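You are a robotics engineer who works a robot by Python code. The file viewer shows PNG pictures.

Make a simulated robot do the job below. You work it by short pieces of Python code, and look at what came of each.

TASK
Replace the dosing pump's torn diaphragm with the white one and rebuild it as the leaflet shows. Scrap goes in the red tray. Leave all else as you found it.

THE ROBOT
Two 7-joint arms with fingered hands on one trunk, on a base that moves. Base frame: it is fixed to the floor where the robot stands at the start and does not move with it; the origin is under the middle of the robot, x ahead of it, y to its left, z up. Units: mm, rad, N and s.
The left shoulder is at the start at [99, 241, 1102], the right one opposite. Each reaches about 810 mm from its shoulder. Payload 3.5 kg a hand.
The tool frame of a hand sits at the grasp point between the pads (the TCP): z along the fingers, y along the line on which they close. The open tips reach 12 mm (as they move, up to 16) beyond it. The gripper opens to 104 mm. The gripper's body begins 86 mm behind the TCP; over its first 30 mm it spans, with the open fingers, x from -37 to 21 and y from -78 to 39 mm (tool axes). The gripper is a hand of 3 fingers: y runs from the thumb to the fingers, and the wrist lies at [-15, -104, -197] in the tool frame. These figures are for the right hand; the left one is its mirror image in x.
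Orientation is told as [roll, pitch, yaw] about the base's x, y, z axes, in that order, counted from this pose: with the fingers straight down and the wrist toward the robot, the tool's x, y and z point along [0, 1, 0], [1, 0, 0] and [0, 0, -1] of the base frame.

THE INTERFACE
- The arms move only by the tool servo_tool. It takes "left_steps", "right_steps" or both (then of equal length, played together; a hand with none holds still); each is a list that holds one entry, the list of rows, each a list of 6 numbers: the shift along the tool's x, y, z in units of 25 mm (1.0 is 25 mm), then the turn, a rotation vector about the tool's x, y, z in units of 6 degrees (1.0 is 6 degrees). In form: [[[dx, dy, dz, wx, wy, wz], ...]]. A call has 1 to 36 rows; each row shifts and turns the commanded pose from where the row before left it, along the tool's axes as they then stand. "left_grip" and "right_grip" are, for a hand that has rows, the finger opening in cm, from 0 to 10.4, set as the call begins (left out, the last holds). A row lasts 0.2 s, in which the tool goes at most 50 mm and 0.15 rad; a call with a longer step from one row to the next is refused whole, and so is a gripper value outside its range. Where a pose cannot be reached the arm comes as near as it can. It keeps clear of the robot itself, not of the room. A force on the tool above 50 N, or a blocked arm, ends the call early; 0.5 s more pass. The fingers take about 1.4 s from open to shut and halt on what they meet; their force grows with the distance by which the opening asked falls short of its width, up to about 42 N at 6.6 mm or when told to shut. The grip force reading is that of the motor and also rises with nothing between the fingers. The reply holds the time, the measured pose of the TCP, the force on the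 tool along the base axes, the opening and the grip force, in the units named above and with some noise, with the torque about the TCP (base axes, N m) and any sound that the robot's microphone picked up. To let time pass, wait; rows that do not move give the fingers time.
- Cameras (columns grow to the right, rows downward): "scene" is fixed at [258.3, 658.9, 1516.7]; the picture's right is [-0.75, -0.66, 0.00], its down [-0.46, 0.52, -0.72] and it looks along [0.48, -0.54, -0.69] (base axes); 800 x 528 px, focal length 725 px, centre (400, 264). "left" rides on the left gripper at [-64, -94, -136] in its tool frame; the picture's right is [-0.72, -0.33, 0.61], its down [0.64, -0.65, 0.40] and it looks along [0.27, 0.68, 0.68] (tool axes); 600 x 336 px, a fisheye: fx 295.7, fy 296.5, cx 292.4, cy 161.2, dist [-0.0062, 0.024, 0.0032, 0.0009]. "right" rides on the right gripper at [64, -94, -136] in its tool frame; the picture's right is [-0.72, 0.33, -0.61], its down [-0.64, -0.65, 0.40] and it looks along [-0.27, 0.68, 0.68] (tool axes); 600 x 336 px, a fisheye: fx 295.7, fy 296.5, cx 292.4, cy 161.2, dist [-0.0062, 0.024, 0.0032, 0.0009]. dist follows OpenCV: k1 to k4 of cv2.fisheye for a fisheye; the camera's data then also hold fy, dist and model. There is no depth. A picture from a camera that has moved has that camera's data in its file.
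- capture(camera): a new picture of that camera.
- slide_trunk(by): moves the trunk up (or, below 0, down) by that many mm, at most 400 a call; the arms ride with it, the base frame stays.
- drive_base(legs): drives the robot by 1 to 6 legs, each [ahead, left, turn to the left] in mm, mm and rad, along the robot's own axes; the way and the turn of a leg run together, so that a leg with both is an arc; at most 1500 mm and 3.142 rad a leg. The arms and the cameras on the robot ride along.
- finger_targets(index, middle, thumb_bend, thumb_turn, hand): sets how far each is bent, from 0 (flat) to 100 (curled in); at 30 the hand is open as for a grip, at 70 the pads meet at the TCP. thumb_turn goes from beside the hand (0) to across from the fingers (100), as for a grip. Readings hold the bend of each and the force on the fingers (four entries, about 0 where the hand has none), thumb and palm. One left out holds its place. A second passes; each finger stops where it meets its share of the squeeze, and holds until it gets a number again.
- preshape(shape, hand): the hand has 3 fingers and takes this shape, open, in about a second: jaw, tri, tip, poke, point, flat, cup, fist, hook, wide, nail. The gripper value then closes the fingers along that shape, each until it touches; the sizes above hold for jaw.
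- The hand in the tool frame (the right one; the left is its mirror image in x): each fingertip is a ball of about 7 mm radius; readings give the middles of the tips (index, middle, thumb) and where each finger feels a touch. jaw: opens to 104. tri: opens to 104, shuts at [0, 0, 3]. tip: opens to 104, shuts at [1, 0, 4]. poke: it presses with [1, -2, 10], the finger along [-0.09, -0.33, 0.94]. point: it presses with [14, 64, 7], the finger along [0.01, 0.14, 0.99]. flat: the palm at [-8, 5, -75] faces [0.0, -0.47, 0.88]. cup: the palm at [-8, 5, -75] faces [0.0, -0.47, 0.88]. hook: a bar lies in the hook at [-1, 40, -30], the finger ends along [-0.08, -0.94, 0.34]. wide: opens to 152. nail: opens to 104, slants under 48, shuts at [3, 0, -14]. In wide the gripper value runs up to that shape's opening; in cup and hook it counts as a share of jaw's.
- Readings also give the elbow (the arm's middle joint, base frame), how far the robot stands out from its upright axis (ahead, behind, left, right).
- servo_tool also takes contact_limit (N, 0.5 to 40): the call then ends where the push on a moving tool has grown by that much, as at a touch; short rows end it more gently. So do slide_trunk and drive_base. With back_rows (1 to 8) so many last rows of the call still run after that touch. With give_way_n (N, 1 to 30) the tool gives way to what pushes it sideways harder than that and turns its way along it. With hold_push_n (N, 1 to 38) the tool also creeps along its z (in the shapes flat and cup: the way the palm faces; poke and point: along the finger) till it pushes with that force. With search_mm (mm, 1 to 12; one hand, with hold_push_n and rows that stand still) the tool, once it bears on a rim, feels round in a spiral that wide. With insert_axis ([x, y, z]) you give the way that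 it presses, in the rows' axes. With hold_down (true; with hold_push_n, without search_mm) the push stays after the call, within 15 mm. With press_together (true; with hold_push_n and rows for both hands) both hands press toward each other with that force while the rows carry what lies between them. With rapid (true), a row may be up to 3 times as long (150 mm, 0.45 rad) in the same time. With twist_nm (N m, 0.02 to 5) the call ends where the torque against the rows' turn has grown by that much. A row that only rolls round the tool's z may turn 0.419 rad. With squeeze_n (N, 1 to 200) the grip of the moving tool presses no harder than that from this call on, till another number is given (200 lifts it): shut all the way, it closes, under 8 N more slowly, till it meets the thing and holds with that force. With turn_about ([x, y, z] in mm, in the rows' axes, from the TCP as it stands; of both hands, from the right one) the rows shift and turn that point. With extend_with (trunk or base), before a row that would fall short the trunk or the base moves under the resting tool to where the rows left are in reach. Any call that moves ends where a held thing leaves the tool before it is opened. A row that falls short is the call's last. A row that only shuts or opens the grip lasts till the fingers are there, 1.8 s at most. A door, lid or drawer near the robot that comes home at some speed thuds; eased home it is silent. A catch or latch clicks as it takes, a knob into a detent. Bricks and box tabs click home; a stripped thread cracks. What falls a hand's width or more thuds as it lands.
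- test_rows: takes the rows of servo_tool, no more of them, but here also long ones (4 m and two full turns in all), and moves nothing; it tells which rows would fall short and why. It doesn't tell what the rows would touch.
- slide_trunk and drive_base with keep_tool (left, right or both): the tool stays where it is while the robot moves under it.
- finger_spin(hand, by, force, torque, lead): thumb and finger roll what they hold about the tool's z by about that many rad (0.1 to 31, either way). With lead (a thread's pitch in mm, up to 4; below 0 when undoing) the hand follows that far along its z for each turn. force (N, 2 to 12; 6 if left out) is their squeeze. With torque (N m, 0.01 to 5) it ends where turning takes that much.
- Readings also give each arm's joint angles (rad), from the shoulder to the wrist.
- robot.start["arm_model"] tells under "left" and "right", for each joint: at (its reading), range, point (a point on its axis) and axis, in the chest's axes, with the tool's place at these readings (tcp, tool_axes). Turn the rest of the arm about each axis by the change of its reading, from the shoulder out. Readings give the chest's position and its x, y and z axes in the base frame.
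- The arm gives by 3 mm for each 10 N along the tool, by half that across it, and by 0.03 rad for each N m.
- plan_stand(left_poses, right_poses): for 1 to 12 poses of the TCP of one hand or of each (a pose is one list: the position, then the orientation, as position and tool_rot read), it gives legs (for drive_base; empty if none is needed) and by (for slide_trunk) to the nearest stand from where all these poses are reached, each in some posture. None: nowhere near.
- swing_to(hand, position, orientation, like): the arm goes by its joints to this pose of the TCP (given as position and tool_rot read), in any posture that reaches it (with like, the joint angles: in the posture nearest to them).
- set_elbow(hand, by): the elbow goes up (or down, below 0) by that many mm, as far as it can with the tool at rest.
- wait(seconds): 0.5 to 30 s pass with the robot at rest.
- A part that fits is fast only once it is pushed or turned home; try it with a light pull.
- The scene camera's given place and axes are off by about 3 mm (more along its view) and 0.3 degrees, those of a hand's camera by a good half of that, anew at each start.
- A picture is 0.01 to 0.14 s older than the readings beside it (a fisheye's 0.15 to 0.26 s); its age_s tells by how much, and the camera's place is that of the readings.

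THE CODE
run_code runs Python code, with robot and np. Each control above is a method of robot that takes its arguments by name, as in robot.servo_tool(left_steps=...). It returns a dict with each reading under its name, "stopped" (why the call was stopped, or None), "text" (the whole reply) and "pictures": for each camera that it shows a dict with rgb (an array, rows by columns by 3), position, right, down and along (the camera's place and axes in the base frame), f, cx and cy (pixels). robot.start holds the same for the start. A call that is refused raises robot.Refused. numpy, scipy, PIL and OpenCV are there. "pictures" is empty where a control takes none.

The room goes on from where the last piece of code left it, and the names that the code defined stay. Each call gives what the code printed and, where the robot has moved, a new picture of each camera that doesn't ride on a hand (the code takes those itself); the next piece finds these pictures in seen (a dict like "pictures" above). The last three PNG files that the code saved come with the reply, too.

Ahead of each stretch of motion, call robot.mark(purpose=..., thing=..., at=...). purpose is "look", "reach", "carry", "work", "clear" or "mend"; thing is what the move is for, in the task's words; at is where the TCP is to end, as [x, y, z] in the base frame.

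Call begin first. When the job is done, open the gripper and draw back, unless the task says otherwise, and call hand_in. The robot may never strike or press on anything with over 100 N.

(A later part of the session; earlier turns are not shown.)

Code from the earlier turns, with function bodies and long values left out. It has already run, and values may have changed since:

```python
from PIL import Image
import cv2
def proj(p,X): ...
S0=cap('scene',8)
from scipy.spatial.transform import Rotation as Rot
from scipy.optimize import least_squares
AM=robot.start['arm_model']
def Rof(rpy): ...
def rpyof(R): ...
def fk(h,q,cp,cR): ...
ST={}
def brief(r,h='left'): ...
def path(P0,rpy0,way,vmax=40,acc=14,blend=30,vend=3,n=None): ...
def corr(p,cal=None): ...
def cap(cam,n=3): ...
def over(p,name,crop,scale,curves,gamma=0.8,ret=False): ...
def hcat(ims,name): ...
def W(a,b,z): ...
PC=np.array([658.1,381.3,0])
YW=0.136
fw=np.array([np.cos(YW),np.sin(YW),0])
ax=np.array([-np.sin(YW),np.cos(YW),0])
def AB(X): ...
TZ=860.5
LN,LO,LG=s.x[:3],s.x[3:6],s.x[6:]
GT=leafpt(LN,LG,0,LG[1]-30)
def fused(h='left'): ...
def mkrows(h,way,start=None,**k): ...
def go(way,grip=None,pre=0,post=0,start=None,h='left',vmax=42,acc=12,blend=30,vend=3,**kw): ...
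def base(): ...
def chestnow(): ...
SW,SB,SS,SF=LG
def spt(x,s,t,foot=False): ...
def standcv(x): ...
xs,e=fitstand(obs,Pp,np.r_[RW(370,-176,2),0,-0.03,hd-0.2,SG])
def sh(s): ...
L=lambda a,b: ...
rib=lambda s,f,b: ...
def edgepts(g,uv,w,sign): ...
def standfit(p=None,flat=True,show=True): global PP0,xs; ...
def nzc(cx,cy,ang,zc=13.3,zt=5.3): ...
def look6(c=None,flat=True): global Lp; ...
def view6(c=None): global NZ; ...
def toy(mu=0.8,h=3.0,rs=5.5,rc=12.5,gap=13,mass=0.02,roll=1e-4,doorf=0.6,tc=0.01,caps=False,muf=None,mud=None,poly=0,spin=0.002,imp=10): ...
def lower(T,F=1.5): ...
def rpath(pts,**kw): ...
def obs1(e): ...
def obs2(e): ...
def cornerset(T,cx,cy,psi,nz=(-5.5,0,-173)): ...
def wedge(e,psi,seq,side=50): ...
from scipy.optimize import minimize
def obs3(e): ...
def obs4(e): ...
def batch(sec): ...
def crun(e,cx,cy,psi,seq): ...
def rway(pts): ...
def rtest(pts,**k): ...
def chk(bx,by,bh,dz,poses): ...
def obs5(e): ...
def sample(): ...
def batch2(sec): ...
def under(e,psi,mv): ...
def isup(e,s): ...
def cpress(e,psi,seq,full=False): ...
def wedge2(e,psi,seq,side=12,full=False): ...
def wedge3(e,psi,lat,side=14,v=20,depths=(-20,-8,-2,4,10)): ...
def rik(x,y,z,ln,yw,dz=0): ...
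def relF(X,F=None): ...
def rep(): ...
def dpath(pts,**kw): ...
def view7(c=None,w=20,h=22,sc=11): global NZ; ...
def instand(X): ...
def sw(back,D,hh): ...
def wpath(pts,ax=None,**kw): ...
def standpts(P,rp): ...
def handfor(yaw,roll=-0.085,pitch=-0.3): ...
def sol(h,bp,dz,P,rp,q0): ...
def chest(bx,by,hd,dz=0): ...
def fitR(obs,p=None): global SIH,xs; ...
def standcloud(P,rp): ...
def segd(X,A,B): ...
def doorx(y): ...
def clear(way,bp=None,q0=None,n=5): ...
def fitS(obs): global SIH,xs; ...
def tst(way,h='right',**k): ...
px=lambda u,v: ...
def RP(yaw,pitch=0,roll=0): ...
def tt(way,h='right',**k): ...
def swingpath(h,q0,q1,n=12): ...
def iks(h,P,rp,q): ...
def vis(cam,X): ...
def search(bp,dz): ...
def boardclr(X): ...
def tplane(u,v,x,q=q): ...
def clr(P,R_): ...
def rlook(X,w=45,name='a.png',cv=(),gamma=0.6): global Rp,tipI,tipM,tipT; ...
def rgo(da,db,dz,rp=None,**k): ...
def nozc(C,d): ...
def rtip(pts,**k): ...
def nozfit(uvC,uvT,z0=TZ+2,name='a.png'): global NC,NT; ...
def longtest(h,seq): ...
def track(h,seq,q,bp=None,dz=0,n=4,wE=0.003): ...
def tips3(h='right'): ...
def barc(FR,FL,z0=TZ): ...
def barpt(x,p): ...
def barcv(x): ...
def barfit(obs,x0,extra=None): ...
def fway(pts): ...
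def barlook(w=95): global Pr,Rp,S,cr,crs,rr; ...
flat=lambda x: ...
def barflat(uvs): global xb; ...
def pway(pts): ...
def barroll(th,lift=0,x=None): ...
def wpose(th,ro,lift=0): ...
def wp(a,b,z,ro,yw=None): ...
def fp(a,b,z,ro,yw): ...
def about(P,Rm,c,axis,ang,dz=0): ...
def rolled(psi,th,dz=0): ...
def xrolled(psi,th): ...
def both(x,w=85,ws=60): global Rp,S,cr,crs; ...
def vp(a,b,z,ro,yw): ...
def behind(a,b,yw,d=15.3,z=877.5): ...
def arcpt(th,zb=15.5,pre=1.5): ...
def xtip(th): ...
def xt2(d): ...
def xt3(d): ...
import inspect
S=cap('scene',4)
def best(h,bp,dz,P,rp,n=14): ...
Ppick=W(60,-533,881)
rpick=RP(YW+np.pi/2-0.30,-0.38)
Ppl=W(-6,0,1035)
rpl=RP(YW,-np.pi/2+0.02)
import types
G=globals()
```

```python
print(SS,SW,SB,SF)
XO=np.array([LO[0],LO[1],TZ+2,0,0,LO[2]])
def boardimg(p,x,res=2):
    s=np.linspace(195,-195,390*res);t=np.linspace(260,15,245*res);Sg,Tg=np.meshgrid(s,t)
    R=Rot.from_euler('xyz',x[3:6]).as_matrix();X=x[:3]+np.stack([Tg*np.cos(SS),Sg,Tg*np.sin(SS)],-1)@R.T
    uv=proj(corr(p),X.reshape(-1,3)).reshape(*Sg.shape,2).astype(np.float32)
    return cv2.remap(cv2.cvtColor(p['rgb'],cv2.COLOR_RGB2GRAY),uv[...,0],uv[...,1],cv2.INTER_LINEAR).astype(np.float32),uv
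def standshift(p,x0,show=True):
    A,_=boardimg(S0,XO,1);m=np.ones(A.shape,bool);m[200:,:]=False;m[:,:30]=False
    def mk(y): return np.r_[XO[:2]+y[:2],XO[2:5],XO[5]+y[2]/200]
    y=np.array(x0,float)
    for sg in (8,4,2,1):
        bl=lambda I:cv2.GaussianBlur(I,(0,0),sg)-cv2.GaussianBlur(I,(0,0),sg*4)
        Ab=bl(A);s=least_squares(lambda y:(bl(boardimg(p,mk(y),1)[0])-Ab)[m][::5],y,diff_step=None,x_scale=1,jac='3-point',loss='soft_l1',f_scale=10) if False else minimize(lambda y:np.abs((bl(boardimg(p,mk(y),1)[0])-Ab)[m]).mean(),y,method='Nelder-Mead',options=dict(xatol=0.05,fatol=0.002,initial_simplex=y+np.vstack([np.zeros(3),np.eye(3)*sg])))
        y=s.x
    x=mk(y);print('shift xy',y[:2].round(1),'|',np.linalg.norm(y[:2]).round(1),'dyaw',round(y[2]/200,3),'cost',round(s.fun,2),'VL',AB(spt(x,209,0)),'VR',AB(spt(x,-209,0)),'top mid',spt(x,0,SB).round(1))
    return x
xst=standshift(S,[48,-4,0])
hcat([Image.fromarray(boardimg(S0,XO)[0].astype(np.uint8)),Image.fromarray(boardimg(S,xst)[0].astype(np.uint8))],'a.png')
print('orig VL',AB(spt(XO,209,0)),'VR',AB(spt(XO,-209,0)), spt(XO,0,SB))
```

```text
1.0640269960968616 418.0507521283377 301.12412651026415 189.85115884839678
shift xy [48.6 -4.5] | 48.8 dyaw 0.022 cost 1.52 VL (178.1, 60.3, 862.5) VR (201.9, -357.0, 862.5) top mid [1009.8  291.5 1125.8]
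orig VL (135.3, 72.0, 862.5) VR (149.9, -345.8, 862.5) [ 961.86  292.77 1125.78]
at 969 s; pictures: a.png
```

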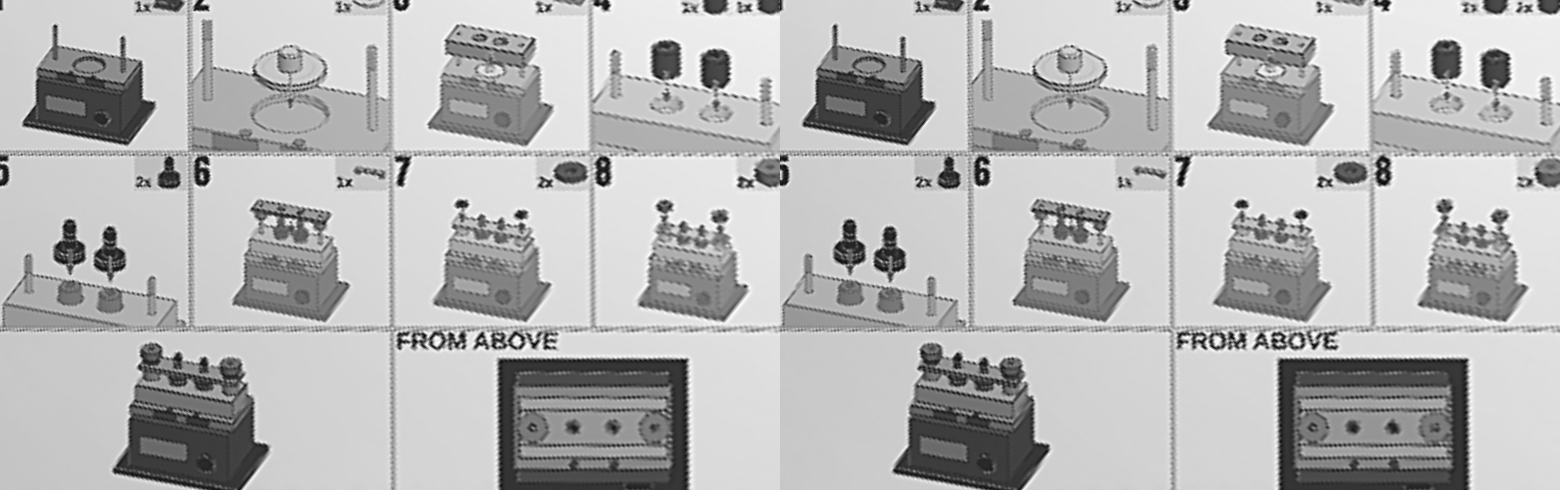

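```python
print('rest q',np.round(AM['right']['at'],2),np.round(AM['left']['at'],2))
qn=np.array(ST['right_joint angles']);Pr,rr=fused('right');print(AB(Pr),rr,qn)
rpS=RP(xst[5],np.pi/2-SS);RS=Rof(rpS)
PG=spt(xst,0,268);print('grip',PG,AB(PG),rpS, 'earlier', [986+12,287,1094.5])
PH=PG-RS[:,2]*60
qG=iks('right',PG,rpS,[1.836,1.028,-1.651,0.681,-1.67,1.578,-2.424]);qH=iks('right',PH,rpS,qG)
PG2=PG+np.array([-42,4,0]);iks('right',PG2,rpS,qG)
P1=Pr+[0,0,110]+10*ax+20*fw;q1=iks('right',P1,RP(rr[2],rr[1],0.15),qn)
swingpath('right',q1,qH,14)
```

```text
rest q [ 2.22 -0.07 -1.24  1.5  -1.83  1.89 -1.65] [ 0.4   1.28  0.68  2.27  1.49 -1.89  0.53]
(47.4, -567.0, 909.2) [0.01 0.12 1.43] [ 0.18  2.01 -2.07  1.77 -2.05 -0.96 -3.02]
grip [ 994.07  288.24 1096.82] (319.9, -140.9, 1096.8) [0.   0.51 0.2 ] earlier [998, 287, 1094.5]
err 0.0 [ 1.83  0.93 -1.69  0.47 -1.61  1.55 -2.6 ] margin 0.41 elbow (81.3, -289.8, 1290.7)
err 20.0 [ 1.91  0.81 -1.58  0.2  -1.77  1.57 -2.75] margin 0.16 elbow (67.7, -256.9, 1316.2)
err 0.0 [ 1.9   1.11 -1.74  0.94 -1.61  1.57 -2.31] margin 0.43 elbow (88.5, -343.8, 1291.7)
err 0.0 [-0.11  2.23 -1.9   1.74 -2.24 -1.23 -2.65] margin 0.33 elbow (22.4, -459.1, 1420.9)
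0.0 tcp (67.4, -557.0, 1019.2) cam (4.7, -617.2, 1173.7) wrist (87.3, -646.3, 1223.4) elbow (22.4, -459.1, 1420.9)
0.08 tcp (118.1, -570.2, 967.3) cam (36.4, -619.2, 1116.8) wrist (111.9, -645.3, 1178.0) elbow (24.4, -489.8, 1393.5)
0.15 tcp (174.2, -569.8, 922.2) cam (73.0, -606.5, 1063.1) wrist (139.4, -631.4, 1134.5) elbow (27.9, -510.9, 1361.0)
0.23 tcp (232.5, -557.2, 887.2) cam (113.5, -579.7, 1016.6) wrist (169.3, -605.0, 1096.4) elbow (33.3, -521.3, 1326.1)
0.31 tcp (289.3, -534.2, 864.3) cam (156.1, -540.3, 981.1) wrist (200.8, -567.5, 1067.0) elbow (40.6, -520.7, 1291.6)
0.38 tcp (341.0, -503.2, 854.1) cam (198.7, -490.6, 959.2) wrist (232.6, -520.8, 1049.0) elbow (49.5, -509.7, 1260.3)
0.46 tcp (384.2, -466.1, 856.2) cam (239.2, -433.6, 952.8) wrist (263.3, -467.7, 1044.4) elbow (59.3, -489.2, 1234.8)
0.54 tcp (416.6, -424.4, 869.3) cam (275.2, -372.3, 962.8) wrist (291.3, -411.1, 1054.3) elbow (69.3, -460.9, 1217.1)
0.62 tcp (436.4, -379.1, 892.4) cam (304.7, -310.2, 988.9) wrist (315.1, -354.4, 1078.8) elbow (78.3, -426.9, 1209.0)
0.69 tcp (442.9, -331.0, 924.6) cam (325.9, -250.1, 1030.4) wrist (333.2, -300.5, 1117.2) elbow (85.1, -389.5, 1211.2)
0.77 tcp (435.8, -281.0, 965.8) cam (337.4, -195.0, 1085.6) wrist (344.2, -252.5, 1168.0) elbow (88.6, -351.5, 1223.9)
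0.85 tcp (415.4, -230.9, 1016.5) cam (338.2, -147.5, 1152.6) wrist (347.2, -212.6, 1228.8) elbow (87.5, -315.2, 1246.7)
0.92 tcp (382.1, -183.8, 1077.0) cam (327.7, -110.1, 1228.7) wrist (341.4, -182.8, 1297.0) elbow (80.8, -283.0, 1278.1)
1.0 tcp (336.6, -143.7, 1146.7) cam (305.7, -84.8, 1311.1) wrist (326.4, -164.3, 1369.3) elbow (67.7, -256.9, 1316.2)
at 969 s; pictures: none, as the robot has not moved
```

```python
PG=spt(xst,-70,278);PH=PG-RS[:,2]*45
qG=iks('right',PG,rpS,[1.836,1.028,-1.651,0.681,-1.67,1.578,-2.424]);qH=iks('right',PH,rpS,qG);print(AB(PG),AB(PH))
longtest('right',[(P1,RP(rr[2],rr[1],0.15)),(W(200,-400,1150),RP(0.8,0.3,0.2)),(PH,rpS),(PG,rpS)])
cp,cR=chestnow()
def jpath(h,qs,n=10,show=True):
    out=[]
    for qa,qb in zip(qs[:-1],qs[1:]):
        for s in np.linspace(0,1,n)[:-1]: out.append(qa+(qb-qa)*s)
    out.append(qs[-1]);return [(q,)+fk(h,q,cp,cR) for q in out]
def cost(y):
    pth=jpath('right',[q1,y,qH],8);Ps=np.array([p[1] for p in pth]);L=np.linalg.norm(np.diff(Ps,axis=0),axis=1).sum()
    rot=sum(Rot.from_matrix(a[2].T@b[2]).magnitude() for a,b in zip(pth[:-1],pth[1:]))
    ab=np.array([AB(p) for p in Ps]);pen=np.maximum(0,1000-Ps[:,2]).sum()+ (np.maximum(0,1150-Ps[:,2])*np.clip((ab[:,1]+440)/40,0,1))[:-1].sum()
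    rg=np.array(AM['right']['range']);mg=np.minimum(y-rg[:,0],rg[:,1]-y)
    return L+150*rot+5*pen+3000*np.maximum(0,0.3-mg).sum()+2000*abs(y[5])+30*(np.abs(y-q1).sum()+np.abs(y-qH).sum())
bests=[]
for y0 in [(q1+qH)/2*np.r_[1,1,1,1,1,0,1],np.array([1.2,2.0,-1.8,1.6,-1.9,0,-2.6]),np.array([0.3,2.2,-1.3,1.4,-1.9,0,-2.6])]:
    s=minimize(cost,y0,method='Powell',options=dict(maxiter=8));print(s.fun,s.x.round(2));bests.append((s.fun,s.x))
y=min(bests,key=lambda t:t[0])[1]
for q,p,R,pts in jpath('right',[q1,y,qH],7): print(q.round(2),AB(p),rpyof(R).round(2),'wrist',AB(pts[5]),'elbow',AB(pts[3]))
```

```text
err 0.0 [ 1.91  1.15 -1.72  0.67 -1.64  1.58 -2.61] margin 0.39 elbow (88.8, -355.1, 1292.3)
err 7.3 [ 1.94  0.92 -1.62  0.2  -1.75  1.61 -2.87] margin 0.13 elbow (77.5, -289.4, 1315.1)
(328.7, -210.5, 1105.6) (350.5, -209.3, 1144.9)
9 right hand would fall short: row 5, 8 (row 5: joint 2, 5 at its end (1 is at the shoulder); short by 10.0 mm and 0.035 rad; another posture of the arm reaches the last pose; with extend_with the robot looks for a place from which the rows are in reach)
1585.9622403600913 [ 2.3   2.11 -2.03  1.18 -1.97  0.   -2.7 ]
1561.890961209972 [ 2.29  2.27 -1.95  1.47 -1.93  0.   -2.7 ]
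1574.1198250152252 [ 2.36  2.14 -2.06  1.23 -2.04  0.   -2.7 ]
[-0.11  2.23 -1.9   1.74 -2.24 -1.23 -2.65] (67.4, -557.0, 1019.2) [0.15 0.12 1.43] wrist (87.3, -646.3, 1223.4) elbow (22.4, -459.1, 1420.9)
[ 0.29  2.24 -1.91  1.7  -2.19 -1.03 -2.66] (147.1, -521.9, 1004.8) [-0.07 -0.08  1.34] wrist (105.0, -635.3, 1193.0) elbow (-9.9, -516.1, 1418.6)
[ 0.69  2.24 -1.92  1.65 -2.14 -0.82 -2.67] (224.6, -489.0, 1016.7) [-0.21 -0.32  1.22] wrist (125.7, -618.0, 1170.3) elbow (-39.6, -568.3, 1390.6)
[ 1.09  2.25 -1.93  1.6  -2.09 -0.62 -2.68] (291.9, -465.3, 1046.6) [-0.24 -0.56  1.05] wrist (147.8, -597.0, 1155.9) elbow (-61.9, -607.0, 1341.0)
[ 1.49  2.25 -1.93  1.56 -2.04 -0.41 -2.69] (345.4, -451.4, 1083.7) [-0.09 -0.78  0.77] wrist (170.4, -574.1, 1149.8) elbow (-73.3, -625.8, 1277.2)
[ 1.89  2.26 -1.94  1.51 -1.99 -0.21 -2.69] (385.4, -441.5, 1120.2) [ 0.29 -0.91  0.33] wrist (192.7, -550.7, 1151.6) elbow (-71.9, -621.1, 1209.4)
[ 2.29  2.27 -1.95  1.47 -1.93  0.   -2.7 ] (414.0, -428.1, 1155.8) [ 0.78 -0.86 -0.12] wrist (213.9, -528.0, 1161.1) elbow (-57.9, -593.3, 1148.3)
[ 2.23  2.04 -1.89  1.26 -1.9   0.27 -2.73] (459.9, -422.7, 1150.0) [ 0.49 -0.69  0.05] wrist (264.3, -511.9, 1211.9) elbow (-8.4, -570.6, 1190.2)
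[ 2.17  1.82 -1.84  1.04 -1.87  0.54 -2.76] (484.9, -405.4, 1150.5) [ 0.31 -0.49  0.13] wrist (305.2, -478.1, 1262.2) elbow (32.8, -532.9, 1229.3)
[ 2.12  1.59 -1.78  0.83 -1.84  0.81 -2.78] (486.8, -373.1, 1152.3) [ 0.2  -0.28  0.16] wrist (334.6, -428.9, 1306.6) elbow (63.5, -482.5, 1263.0)
[ 2.06  1.37 -1.73  0.62 -1.81  1.08 -2.81] (464.1, -326.5, 1151.8) [ 0.12 -0.05  0.17] wrist (351.4, -367.7, 1340.6) elbow (81.9, -422.6, 1289.3)
[ 2.    1.14 -1.67  0.41 -1.78  1.34 -2.84] (416.5, -270.0, 1148.2) [0.06 0.2  0.18] wrist (355.0, -298.8, 1361.4) elbow (86.8, -356.8, 1306.7)
[ 1.94  0.92 -1.62  0.2  -1.75  1.61 -2.87] (345.8, -210.4, 1144.0) [0.01 0.48 0.2 ] wrist (345.2, -226.7, 1367.1) elbow (77.5, -289.4, 1315.1)
at 969 s; pictures: scene
```

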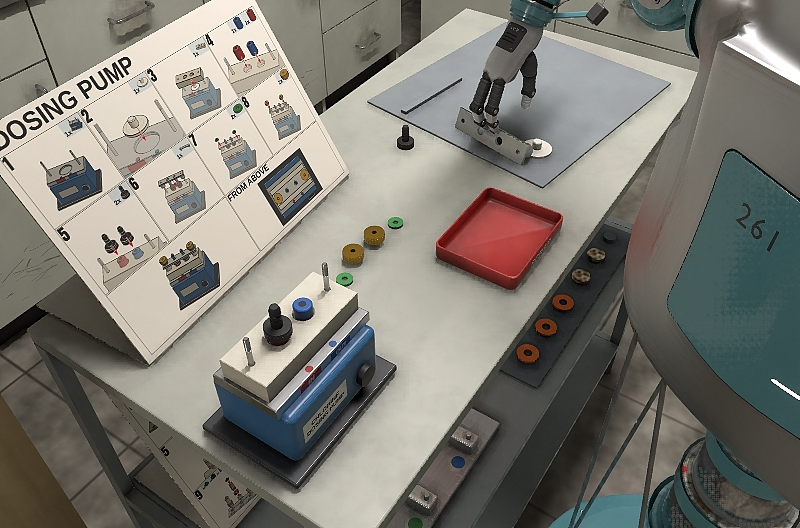

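```python
for tl in (0.5,0.7):
  for s_ in (-30,-80):
    Rt_=RS@Rot.from_euler('y',tl).as_matrix();rpt=rpyof(Rt_);PG=spt(xst,s_,282);PH=PG-RS[:,2]*40
    print(tl,s_,'z',AB(PC*[1,1,0]+100*Rt_[:,2]) if len(PC)==3 else Rt_[:,2].round(2),rpt.round(2))
    for q,m,E in best('right',tuple(base()),153,PG,rpt,12)[:4]: print('   ',q.round(2),round(m,2),AB(E))
    longtest('right',[(P1,RP(rr[2],rr[1],0.15)),(W(250,-430,1150),RP(0.7,-0.2,0.4)),(PH,rpt),(PG,rpt)])
```

```text
0.5 -30 z (-45.3, 45.4, -76.7) [0.5  0.51 0.2 ]
    [ 1.67  1.37 -1.37  0.94 -1.46  1.36 -2.3 ] 0.65 (84.6, -417.7, 1262.3)
    [ 1.61  1.37 -1.29  0.94  1.65 -1.37  0.85] 0.63 (84.8, -417.1, 1259.4)
    [-0.59  1.9   0.37  0.94 -0.9   1.1  -2.41] 0.56 (78.1, -411.5, 1323.7)
    [ 1.94  0.48  1.75  0.94 -1.51 -1.45 -0.14] 0.56 (50.9, -219.0, 1321.3)
9 every row is in reach
0.5 -80 z (-45.3, 45.4, -76.7) [0.5  0.51 0.2 ]
    [-0.43  1.75  0.42  0.96  2.03 -1.22  0.71] 0.72 (73.5, -447.8, 1299.2)
    [ 1.59  1.47 -1.28  0.96 -1.45  1.39 -2.38] 0.62 (76.9, -446.9, 1260.3)
    [ 1.54  1.47 -1.21  0.96  1.68 -1.39  0.77] 0.61 (77.0, -446.7, 1258.9)
    [-0.39  1.77  0.34  0.96 -1.07  1.2  -2.44] 0.56 (73.0, -446.9, 1304.1)
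9 every row is in reach
0.7 -30 z (-40.7, 62.2, -66.9) [0.7  0.51 0.2 ]
    [ 1.27  1.49 -1.01  1.07 -1.35  1.19 -2.21] 0.8 (75.0, -452.9, 1251.1)
    [ 0.96  1.46 -0.64  1.07  1.72 -1.24  0.94] 0.77 (75.3, -450.9, 1241.2)
    [-0.38  1.74  0.31  1.07 -0.99  1.01 -2.29] 0.71 (72.5, -451.8, 1296.5)
    [ 1.97  0.49  1.81  1.07 -1.4  -1.44 -0.18] 0.57 (51.3, -222.2, 1325.9)
10 every row is in reach
0.7 -80 z (-40.7, 62.2, -66.9) [0.7  0.51 0.2 ]
    [ 1.22  1.59 -1.04  1.07  1.92 -1.19  0.82] 0.82 (64.3, -479.8, 1261.5)
    [ 0.05  1.49  0.3   1.07  1.74 -1.28  0.85] 0.72 (65.6, -475.8, 1238.2)
    [ 1.08  1.59 -0.91  1.07 -1.22  1.18 -2.32] 0.68 (64.3, -479.8, 1262.4)
    [ 2.03  0.6   1.82  1.07 -1.48 -1.45 -0.26] 0.56 (62.7, -253.5, 1334.2)
10 every row is in reach
at 969 s; pictures: scene
```

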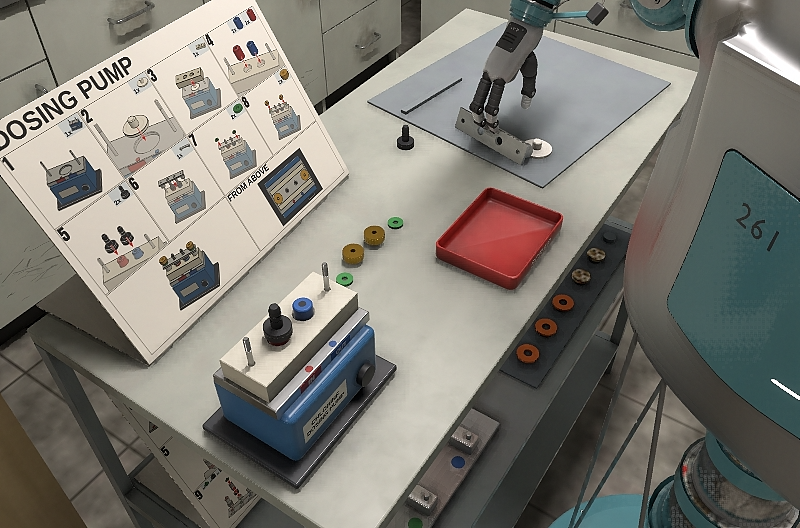

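```python
print(ST['right_fingertips'])
def boardd(x,X):
    R=Rot.from_euler('xyz',x[3:6]).as_matrix();d=(np.atleast_2d(X)-x[:3])@R
    t=d[:,0]*np.cos(SS)+d[:,2]*np.sin(SS);n=-d[:,0]*np.sin(SS)+d[:,2]*np.cos(SS)
    return np.sqrt(n**2+np.maximum(0,np.abs(d[:,1])-SW/2)**2+np.maximum(0,np.maximum(t-SB,-t))**2)
HPR=np.array([[6,37,4,9],[-11,37,4,9],[0,-38,2,9],[6,50,-30,11],[-11,50,-30,11],[0,-48,-30,12],[-8,30,-85,22],[-8,-55,-95,28],[64,-94,-136,25],[-15,-104,-197,50]],float)
Rt_=RS@Rot.from_euler('y',0.5).as_matrix();rpt=rpyof(Rt_);PG=spt(xst,-30,281);PH=spt(xst,-75,330);PV=spt(xst,-260,335)
Pr,rr=fused('right')
way=[(Pr+[0,0,30]+4*ax,rr),(P1+20*fw,RP(rr[2]-0.08,0.05,0.15)),(W(230,-480,1130),RP(0.75,-0.15,0.4)),(PV,RP(0.35,0.2,0.5)),(PH,rpt)]
pp=path(Pr,rr,way,vmax=40,acc=8,blend=60,vend=3)
for P_,R_ in pp: 
    R_=R_ if np.shape(R_)==(3,3) else Rof(R_);d=boardd(xst,P_+HPR[:,:3]@R_.T)-HPR[:,3];print(AB(P_),int(d.min()),d.argmin(),end=' | ')
rows=mkrows('right',way,vmax=40,acc=8,blend=60,vend=3);print(len(rows),robot.test_rows(right_steps=[rows])['text'].split('\n')[0])
```

```text
[[6.4, 36.9, 4.1], [-10.2, 38.0, 3.5], [-0.1, -37.9, 3.5]]
(47.4, -567.0, 909.2) 207 4 | (47.6, -566.1, 916.0) 209 4 | (49.1, -564.4, 930.3) 211 4 | (54.6, -562.2, 951.4) 214 4 | (67.2, -560.0, 978.7) 215 4 | (85.6, -555.3, 1009.5) 212 4 | (108.4, -545.5, 1035.1) 201 4 | (134.0, -531.8, 1055.4) 186 4 | (159.8, -517.9, 1075.4) 170 4 | (185.6, -504.0, 1095.5) 154 0 | (211.8, -489.7, 1114.0) 135 0 | (239.5, -474.0, 1127.9) 113 0 | (268.8, -457.0, 1137.0) 88 0 | (299.2, -439.0, 1142.8) 64 0 | (329.2, -420.6, 1148.4) 49 0 | (351.0, -397.1, 1152.3) 44 0 | (362.0, -366.5, 1154.1) 39 2 | (362.4, -330.2, 1153.8) 34 2 | (360.1, -297.2, 1153.0) 35 2 | (358.1, -269.6, 1152.3) 36 2 | (356.6, -247.5, 1151.8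) 35 1 | (355.4, -230.9, 1151.4) 34 1 | (354.6, -219.8, 1151.2) 33 1 | (354.2, -214.1, 1151.0) 33 1 | 23 every row is in reach
at 969 s; pictures: scene
```

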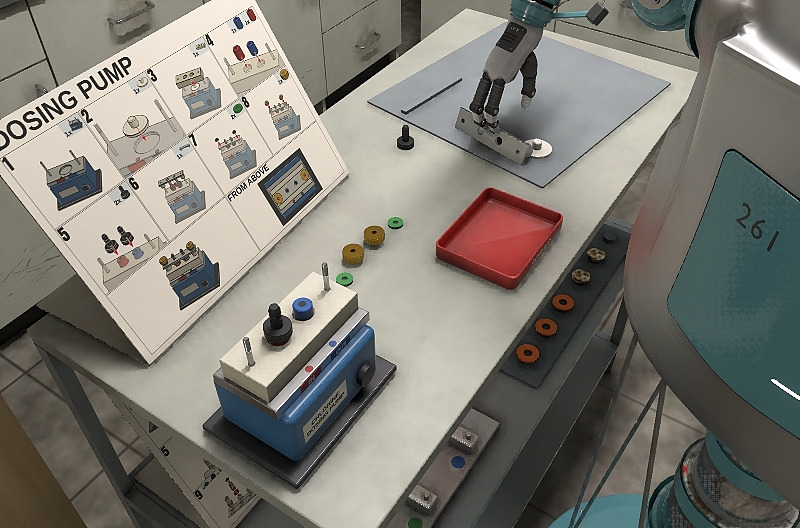

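```python
robot.mark(purpose='mend',thing='leaflet stand',at=[float(v) for v in PG])
r=go(way,h='right',vmax=40,acc=8,blend=60,vend=3,post=2)
Rp=cap('right',3);over(Rp,'a.png',(0,0,600,336),2,standcv(xst)+[PG[None]])
```

```text
t 974.1 stop: None | P [1038.1, 219.8, 1152.8] rot [0.503, 0.503, 0.201] F [-0.9, 0.4, 0.1] T [0.01, -0.01, 0.03] gap 60.8 gf 0.0 
    tips [[6.4, 36.9, 4.1], [-11.2, 36.4, 4.5], [-0.1, -37.9, 3.5]] ff [0.0, 0.0, 0.0, 0.0, 0.0, 0.0]
    > left_mean force: [-0.18, 0.13, 0.44]
    > right_mean force: [-0.29, 0.61, -0.09]
    > right joints allow a turn about the tool's z of: [0.349, -0.698]
    > stops so far: 1
    rows 23 camP [1037.1  220.1 1153.1] [0.5049, 0.5031, 0.2053] q [-0.927, 2.41, -1.089, 0.648, -2.068, -1.358, 0.005] elbow [767.1, 93.5, 1359.8]
at 974 s; pictures: scene, a.png
```

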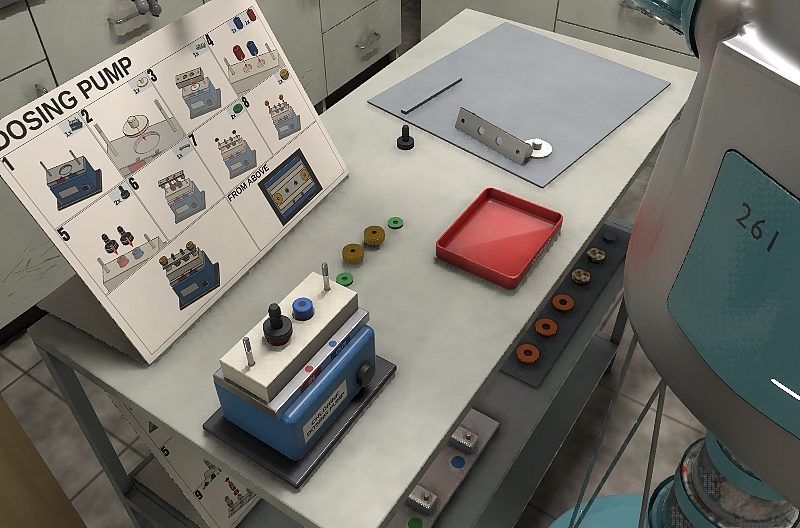

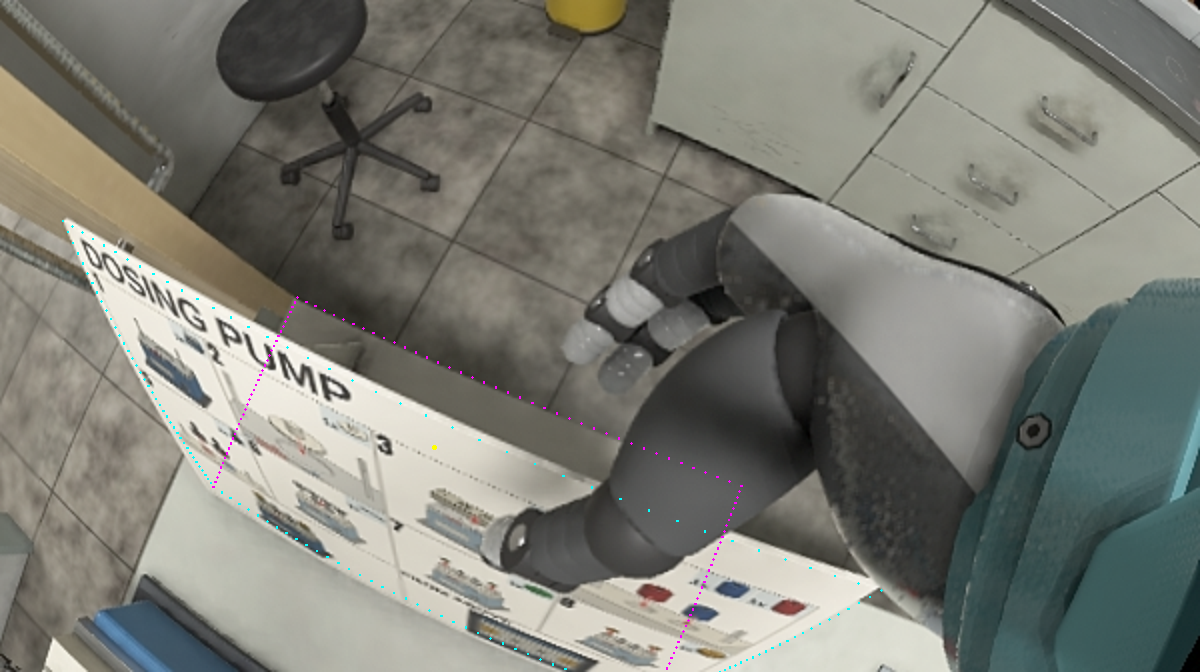

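```python
longtest('right',[(PG,rpt),(PG+[-44,4,0],rpt)])
r=go([(PG,rpt)],grip=3.4,h='right',vmax=20,acc=6,vend=3)
if not r['stopped']:
    r=brief(robot.servo_tool(right_steps=[[[0]*6]],right_grip=0,squeeze_n=18),'right')
```

```text
2 every row is in reach
t 976.1 stop: None | P [1005.9, 261.0, 1108.2] rot [0.499, 0.507, 0.201] F [0.0, 0.8, 0.2] T [0.01, 0.01, 0.01] gap 32.3 gf 0.0 
    tips [[5.6, 24.0, 4.1], [-12.0, 24.2, 4.4], [-0.8, -25.6, 3.5]] ff [0.0, 0.1, 0.1, 0.0, 0.0, 0.1]
    > right joints allow a turn about the tool's z of: [0.698, -1.047]
    > stops so far: 1
    rows 7 camP [1004.5  260.6 1106.3] [0.5017, 0.5081, 0.2042] q [-0.813, 2.484, -0.798, 0.942, -2.349, -1.063, 0.005] elbow [754.1, 105.2, 1383.5]
t 977.8 stop: None | P [1005.8, 261.1, 1107.7] rot [0.499, 0.509, 0.201] F [0.3, 0.1, 0.4] T [-0.04, -0.04, -0.02] gap 0.0 gf 17.8 
    tips [[5.8, 7.0, 4.2], [-11.8, 7.8, 3.0], [0.2, -5.0, 3.2]] ff [10.0, 5.4, 0.0, 0.1, 15.3, 0.1]
    > left_mean force: [0.11, -0.18, -0.12]
    > right_mean force: [0.11, 0.11, 0.03]
    > right_touch: [[4.8, 1.6, 3.6], [-10.9, 3.0, 2.8], [0.4, 0.0, 2.9]]
    > right joints allow a turn about the tool's z of: [0.698, -1.047]
    > stops so far: 1
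at 978 s; pictures: scene
```

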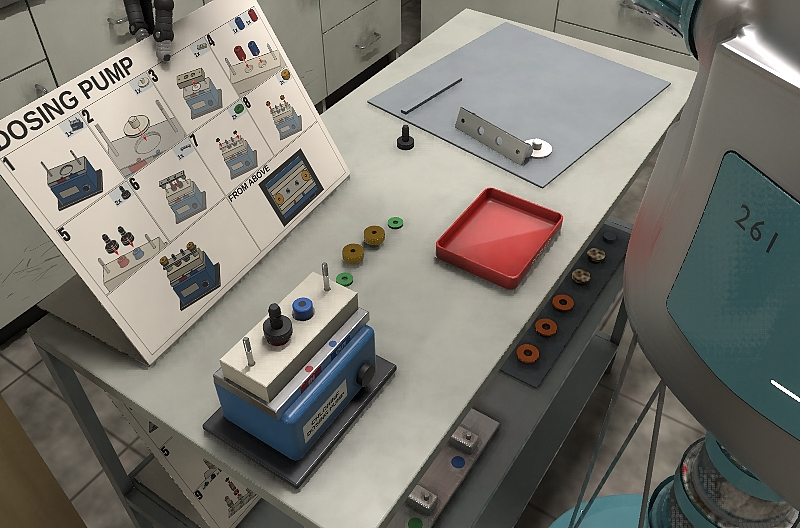

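```python
Pr,rr=fused('right');tg=Pr+[-44,3,0.5]
robot.mark(purpose='mend',thing='leaflet stand',at=[float(v) for v in tg])
r=go([(tg,rr)],h='right',start=(Pr,rr),vmax=6,acc=2,vend=1,post=2,contact_limit=8)
S=cap('scene',3);xst2=standshift(S,[5,-2,0])
```

```text
t 980.6 stop: None | P [962.8, 262.4, 1105.9] rot [0.497, 0.509, 0.202] F [-0.5, -0.8, -0.8] T [-0.01, 0.01, 0.0] gap 0.1 gf 17.8 
    tips [[6.0, 6.6, 3.7], [-9.6, 7.5, 2.9], [0.2, -5.0, 3.2]] ff [11.3, 6.0, 0.0, 0.0, 16.5, 0.0]
    > left_mean force: [-0.57, 0.13, 0.26]
    > right_mean force: [0.57, -0.27, 0.1]
    > right_touch: [[5.7, 2.6, 4.0], [-10.2, 3.1, 3.3], [-0.1, 0.5, 2.5]]
    > right joints allow a turn about the tool's z of: [0.349, -1.396]
    > stops so far: 1
    rows 10 camP [ 961.8  263.9 1105.7] [0.5005, 0.5084, 0.2025] q [-0.62, 2.56, -0.756, 1.265, -2.456, -0.871, -0.021] elbow [730.7, 97.0, 1428.1]
shift xy [ 3.8 -2.9] | 4.7 dyaw 0.029 cost 2.07 VL (132.5, 68.3, 862.5) VR (159.4, -348.8, 862.5) top mid [ 964.8  294.1 1125.8]
at 981 s; pictures: scene
```

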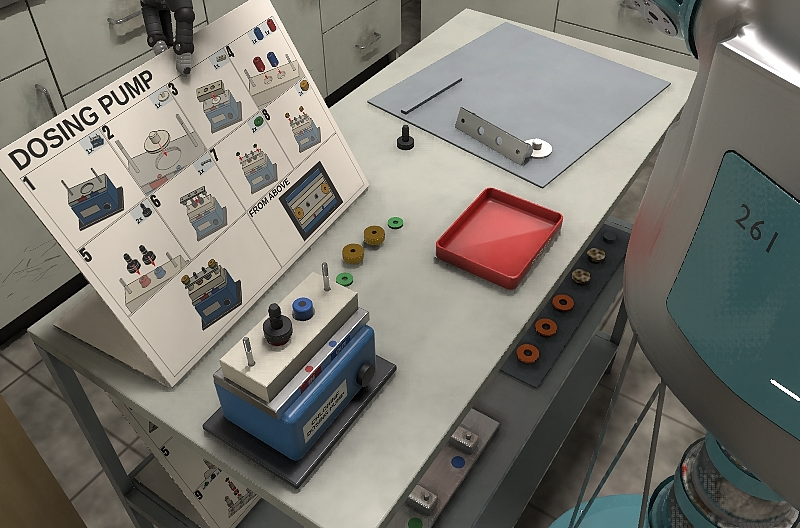

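```python
def RF(ah,le,z,b=None):
    b=base() if b is None else b;c,s=np.cos(b[2]),np.sin(b[2]);return np.array([b[0]+c*ah-s*le,b[1]+s*ah+c*le,z])
hd=base()[2]
Pr,rr=fused('right');up=Pr-RS[:,2]*55+[0,0,8]
for rest,rp_ in [(RF(400,-380,1265),RP(hd+0.2,0,0.1)),(RF(380,-420,1265),RP(hd-0.3,0,0.2)),(RF(420,-330,1265),RP(hd+0.7,-0.1,0.1))]:
    print(AB(rest));longtest('right',[(up,rr),(up+[-30,-40,70],rr),(rest,rp_)])
qL=np.array(ST['left_joint angles']);print(qL,ST['left_position'],ST['left_tool_rot'])
BW=np.array([170,-90,-0.1])
qW,err,mg,E=sol('left',BW,0,W(0,0,1120),RP(YW),[2.2,1.26,-1.4,1.66,1.44,-1.6,0.5]);print(qW.round(2),err,mg.min())
cp,cR=chestnow()
for s in np.linspace(0,1,9):
    p,R,pts=fk('left',qL+(qW-qL)*s,cp,cR);print(round(s,2),p.round(),'wrist',pts[5].round(),'elbow',pts[3].round())
```

```text
(76.9, -116.9, 1265.0)
7 right hand would fall short: row 3, 4, 5, 6, 7 (row 3: joint 2, 5 at its end (1 is at the shoulder); short by 40.0 mm and 0.262 rad; another posture of the arm reaches the last pose; with extend_with the robot looks for a place from which the rows are in reach)
(102.5, -153.6, 1265.0)
6 right hand would fall short: row 3, 4, 5, 6 (row 3: joint 2, 5 at its end (1 is at the shoulder); short by 43.0 mm and 0.227 rad; another posture of the arm reaches the last pose; with extend_with the robot looks for a place from which the rows are in reach)
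(42.6, -75.4, 1265.0)
9 right hand would fall short: row 3, 4, 5, 6, 7, 8, 9 (row 3: joint 2, 5 at its end (1 is at the shoulder); short by 30.0 mm and 0.209 rad; another posture of the arm reaches the last pose; with extend_with the robot looks for a place from which the rows are in reach)
[ 0.74  0.15 -0.27  0.64  1.1  -0.81 -1.64] [303.5, 660.7, 750.7] [0.293, -0.127, 0.05]
[ 2.07  1.53 -1.08  1.75  1.44 -1.74  0.4 ] 0.00128037391306121 0.2696741047617628
0.0 [304. 662. 750.] wrist [178. 613. 928.] elbow [  86.  372. 1037.]
0.12 [263. 745. 871.] wrist [ 138.  676. 1044.] elbow [  50.  413. 1079.]
0.25 [217. 787. 993.] wrist [  98.  703. 1162.] elbow [  10.  439. 1128.]
0.38 [ 167.  795. 1102.] wrist [  58.  697. 1271.] elbow [ -32.  449. 1178.]
0.5 [ 112.  777. 1192.] wrist [  18.  668. 1362.] elbow [ -75.  442. 1225.]
0.62 [  56.  740. 1259.] wrist [ -22.  621. 1432.] elbow [-118.  421. 1262.]
0.75 [  -0.  691. 1303.] wrist [ -61.  566. 1478.] elbow [-158.  387. 1286.]
0.88 [ -52.  635. 1323.] wrist [ -98.  507. 1501.] elbow [-194.  345. 1294.]
1.0 [ -95.  576. 1322.] wrist [-131.  450. 1503.] elbow [-222.  301. 1285.]
at 981 s; pictures: scene
```

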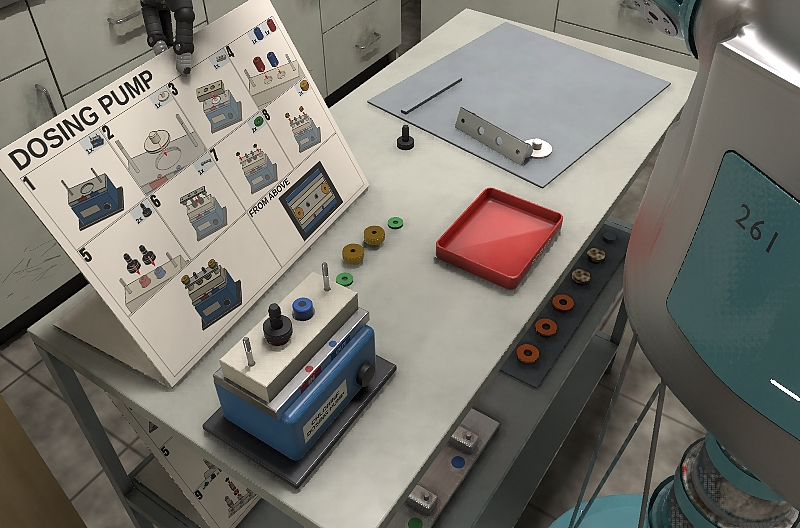

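```python
qn=np.array(ST['right_joint angles'])
up=spt(xst2,-110,352);longtest('right',[(spt(xst2,-45,325),rr),(up,rr)]);qu=iks('right',up,rr,qn)
print('pick solutions dz=0');PS=best('right',tuple(BW),0,Ppick,rpick,24)
for q,m,E in PS[:6]: print('   ',q.round(2),round(m,2),AB(E))
def swingclr(h,q0,q1,n=14):
    cp,cR=chestnow();out=[];H_=HPR*([1,1,1,1] if h=='right' else [-1,1,1,1])
    for s in np.linspace(0,1,n):
        p,R,pts=fk(h,q0+(q1-q0)*s,cp,cR);X=p+H_[:,:3]@R.T;out.append((p,(boardd(xst2,X)-H_[:,3]).min(),(X[:,2]-H_[:,3]).min()))
    Ps=np.array([o[0] for o in out]);d=Ps[-1]-Ps[0];d/=np.linalg.norm(d);off=np.linalg.norm(np.cross(Ps-Ps[0],d),axis=1).max()
    return dict(board=round(min(o[1] for o in out)),low=round(min(o[2] for o in out)),off=round(off),L=round(np.linalg.norm(np.diff(Ps,axis=0),axis=1).sum()),dq=np.abs(q1-q0).max().round(2))
for rest,rp_ in [(RF(400,-380,1265),RP(hd+0.2,0,0.1)),(RF(330,-480,1265),RP(hd-0.4,0,0.2)),(RF(420,-330,1265),RP(hd+0.9,-0.2,0.1))]:
    print(AB(rest),rp_.round(2))
    for q,m,E in best('right',tuple(base()),153,rest,rp_,20)[:6]: print('   ',q.round(2),round(m,2),AB(E),swingclr('right',qu,q))
```

```text
2 every row is in reach
err 0.0 [-0.58  2.45 -0.96  0.96 -2.46 -1.19 -0.03] margin 0.12 elbow (45.0, -327.0, 1417.1)
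pick solutions dz=0
    [ 1.6   0.29 -1.45  0.94 -0.83  0.95  1.93] 0.69 (-242.4, -782.4, 1046.3)
    [ 1.37  0.2  -0.89  0.94  1.76 -1.18 -1.08] 0.6 (-247.7, -758.4, 994.0)
    [ 2.    0.13 -2.46  0.94 -2.7  -0.86 -1.79] 0.11 (-226.1, -747.1, 1141.6)
(76.9, -116.9, 1265.0) [0.1  0.   1.42]
    [ 0.24  1.84  0.36  1.93  1.94 -1.29  0.31] 0.58 (47.8, -481.6, 1348.1) {'board': 47, 'low': 1136, 'off': 301, 'L': 1037, 'dq': np.float64(4.4)}
    [ 2.05  1.45 -1.25  1.93  1.75 -1.56  0.38] 0.44 (74.7, -448.2, 1288.5) {'board': 17, 'low': 1133, 'off': 356, 'L': 1304, 'dq': np.float64(4.21)}
    [ 2.01  1.45 -1.2   1.93 -1.4   1.57 -2.76] 0.24 (75.2, -447.2, 1287.3) {'board': 7, 'low': 1103, 'off': 88, 'L': 688, 'dq': np.float64(2.76)}
    [-0.08  1.73  0.78  1.93 -1.3   1.42 -2.79] 0.21 (62.2, -468.2, 1319.0) {'board': 21, 'low': 1126, 'off': 176, 'L': 519, 'dq': np.float64(2.76)}
    [ 0.33  2.46 -0.21  1.93 -0.5   0.78  2.94] 0.06 (-52.9, -472.2, 1486.1) {'board': 47, 'low': 1136, 'off': 209, 'L': 617, 'dq': np.float64(2.97)}
(131.2, -226.2, 1265.0) [0.2  0.   0.82]
    [ 1.2   1.98 -0.54  2.02 -1.35  1.38 -2.47] 0.49 (-5.1, -565.5, 1326.1) {'board': 47, 'low': 1136, 'off': 121, 'L': 427, 'dq': np.float64(2.57)}
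    [ 1.17  2.01 -0.53  2.03  1.82 -1.34  0.67] 0.49 (-9.8, -567.5, 1333.1) {'board': 47, 'low': 1136, 'off': 384, 'L': 1143, 'dq': np.float64(4.27)}
    [ 2.43 -0.18  1.46  2.03  1.45  1.56  1.72] 0.22 (-131.5, -154.4, 1468.2) {'board': 47, 'low': 1136, 'off': 411, 'L': 1718, 'dq': np.float64(3.91)}
    [-0.51  1.41  1.51  2.03 -1.6   1.83 -2.42] 0.18 (49.2, -508.1, 1239.4) {'board': -3, 'low': 1079, 'off': 218, 'L': 585, 'dq': np.float64(3.02)}
    [-0.51  1.41  1.5   2.03  1.54 -1.83  0.72] 0.18 (49.3, -508.0, 1239.2) {'board': 37, 'low': 1136, 'off': 241, 'L': 885, 'dq': np.float64(4.0)}
(42.6, -75.4, 1265.0) [ 0.1  -0.2   2.12]
    [ 1.67  1.35 -0.96  1.74  2.12 -1.43 -0.34] 0.58 (84.6, -415.6, 1273.4) {'board': -1, 'low': 1069, 'off': 340, 'L': 1424, 'dq': np.float64(4.58)}
    [-0.42  1.79  0.94  1.74  2.34 -1.24 -0.49] 0.52 (69.9, -442.4, 1325.9) {'board': 25, 'low': 1130, 'off': 273, 'L': 1109, 'dq': np.float64(4.8)}
    [ 0.09  2.13  0.12  1.74 -0.32  1.02  2.27] 0.44 (25.4, -450.9, 1418.5) {'board': 47, 'low': 1136, 'off': 191, 'L': 683, 'dq': np.float64(2.3)}
    [ 2.68 -0.12  2.14  1.74  1.27  1.72  1.09] 0.28 (-141.2, -197.6, 1505.1) {'board': 47, 'low': 1107, 'off': 578, 'L': 1925, 'dq': np.float64(3.73)}
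    [ 2.15  1.38 -1.53  1.74 -0.92  1.34  2.74] 0.26 (79.0, -429.7, 1296.9) {'board': -8, 'low': 1046, 'off': 143, 'L': 1026, 'dq': np.float64(2.77)}
at 981 s; pictures: scene
```

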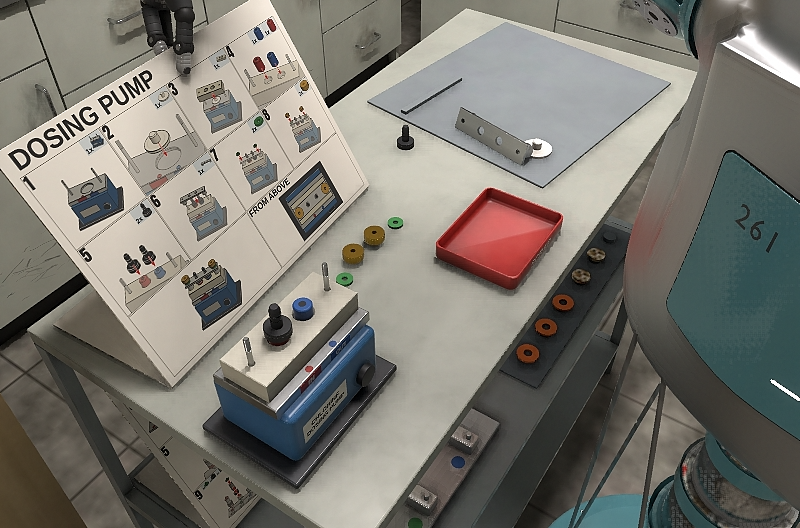

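```python
up=spt(xst2,-130,370);longtest('right',[(spt(xst2,-45,325),rr),(up,rr)]);qu=iks('right',up,rr,qn);print(AB(up))
cp,cR=chestnow()
for ah,le,yw,pt,ro in [(420,-330,0.9,-0.2,0.1),(380,-420,0.7,-0.2,0.3),(360,-450,0.6,-0.3,0.4),(380,-450,0.8,-0.4,0.3),(350,-480,0.5,-0.5,0.5)]:
    rest=RF(ah,le,1265);rp_=RP(hd+yw,pt,ro);print(ah,le,yw,AB(rest),end=' ');q=iks('right',rest,rp_,[0.09,2.13,0.12,1.74,-0.32,1.02,2.27]);print('     ',swingclr('right',qu,q))
```

```text
2 every row is in reach
err 0.0 [-0.62  2.41 -1.05  0.82 -2.38 -1.31 -0.04] margin 0.16 elbow (52.7, -331.9, 1404.9)
(333.5, -258.5, 1186.0)
420 -330 0.9 (42.6, -75.4, 1265.0) err 0.0 [ 0.09  2.13  0.11  1.74 -0.32  1.02  2.27] margin 0.44 elbow (26.2, -451.3, 1419.5)
      {'board': 49, 'low': 1151, 'off': 186, 'L': 720, 'dq': np.float64(2.33)}
380 -420 0.7 (102.5, -153.6, 1265.0) err 0.0 [ 0.31  2.11 -0.25  1.57 -0.2   1.24  2.23] margin 0.45 elbow (16.9, -484.9, 1409.0)
      {'board': 54, 'low': 1151, 'off': 191, 'L': 804, 'dq': np.float64(2.55)}
360 -450 0.6 (119.3, -185.5, 1265.0) err 0.0 [ 0.47  2.1  -0.48  1.52 -0.08  1.29  2.17] margin 0.47 elbow (11.0, -507.7, 1396.1)
      {'board': 42, 'low': 1148, 'off': 205, 'L': 869, 'dq': np.float64(2.6)}
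380 -450 0.8 (128.8, -168.0, 1265.0) err 0.0 [ 0.29  2.01 -0.3   1.4  -0.06  1.38  1.99] margin 0.56 elbow (33.2, -485.4, 1380.8)
      {'board': 32, 'low': 1132, 'off': 197, 'L': 871, 'dq': np.float64(2.69)}
350 -480 0.5 (140.8, -208.7, 1265.0) err 0.0 [ 0.64  2.04 -0.74  1.45  0.09  1.33  2.03] margin 0.52 elbow (11.2, -527.2, 1370.6)
      {'board': 22, 'low': 1126, 'off': 235, 'L': 957, 'dq': np.float64(2.64)}
at 981 s; pictures: scene
```

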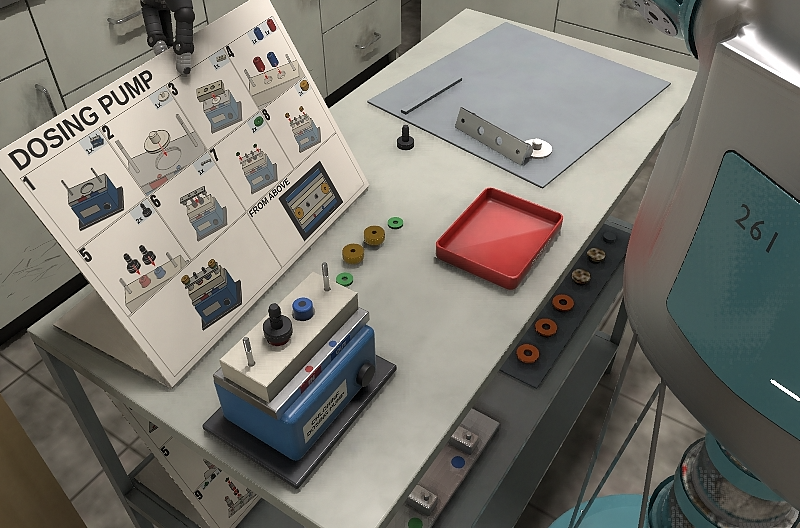

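```python
rest=RF(420,-330,1265);rp_=RP(hd+0.9,-0.2,0.1);qRest=[0.09,2.13,0.11,1.74,-0.32,1.02,2.27]
robot.mark(purpose='clear',thing='leaflet stand',at=[float(v) for v in rest])
r=go([(spt(xst2,-45,325),rr),(up,rr)],grip=4.5,h='right',pre=3,vmax=25,acc=6,blend=20,vend=4)
if not r['stopped']:
    print(swingclr('right',np.array(ST['right_joint angles']),np.array(qRest)))
    r=brief(robot.swing_to(hand='right',position=[float(v) for v in rest],orientation=[float(v) for v in rp_],like=qRest),'right');print(r['right_joint angles'])
S=cap('scene',3);xst2=standshift(S,[5,-2,0])
```

```text
t 984.9 stop: None | P [1024.0, 173.6, 1188.2] rot [0.5, 0.51, 0.203] F [-0.4, 0.6, 0.8] T [0.02, 0.01, 0.01] gap 44.2 gf 0.0 
    tips [[6.5, 30.2, 4.5], [-10.5, 29.0, 3.7], [-0.2, -29.6, 3.2]] ff [0.0, 0.0, 0.1, 0.0, 0.0, 0.0]
    > right joints allow a turn about the tool's z of: [0.524, -0.873]
    > stops so far: 1
    rows 10 camP [1023.6  173.9 1187.4] [0.5011, 0.5087, 0.202] q [-0.553, 2.37, -0.934, 0.806, -2.552, -1.274, 0.03] elbow [758.0, 48.7, 1408.6]
{'board': 63, 'low': 1154, 'off': 203, 'L': 723, 'dq': np.float64(2.29)}
t 989.3 stop: None | P [710.5, 314.4, 1264.8] rot [0.103, -0.196, 2.114] F [0.5, -1.1, 0.0] T [0.04, -0.01, 0.0] gap 44.2 gf 0.1 
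    tips [[6.5, 30.2, 4.5], [-10.5, 29.0, 3.7], [-0.2, -29.6, 3.2]] ff [0.0, 0.0, 0.0, 0.1, 0.1, 0.0]
    > stops so far: 1
[0.08, 2.154, 0.101, 1.74, -0.288, 1.014, 2.253]
shift xy [ 3.2 -2.4] | 3.9 dyaw 0.029 cost 2.01 VL (132.1, 68.9, 862.5) VR (158.7, -348.3, 862.5) top mid [ 964.2  294.5 1125.8]
at 989 s; pictures: scene
```

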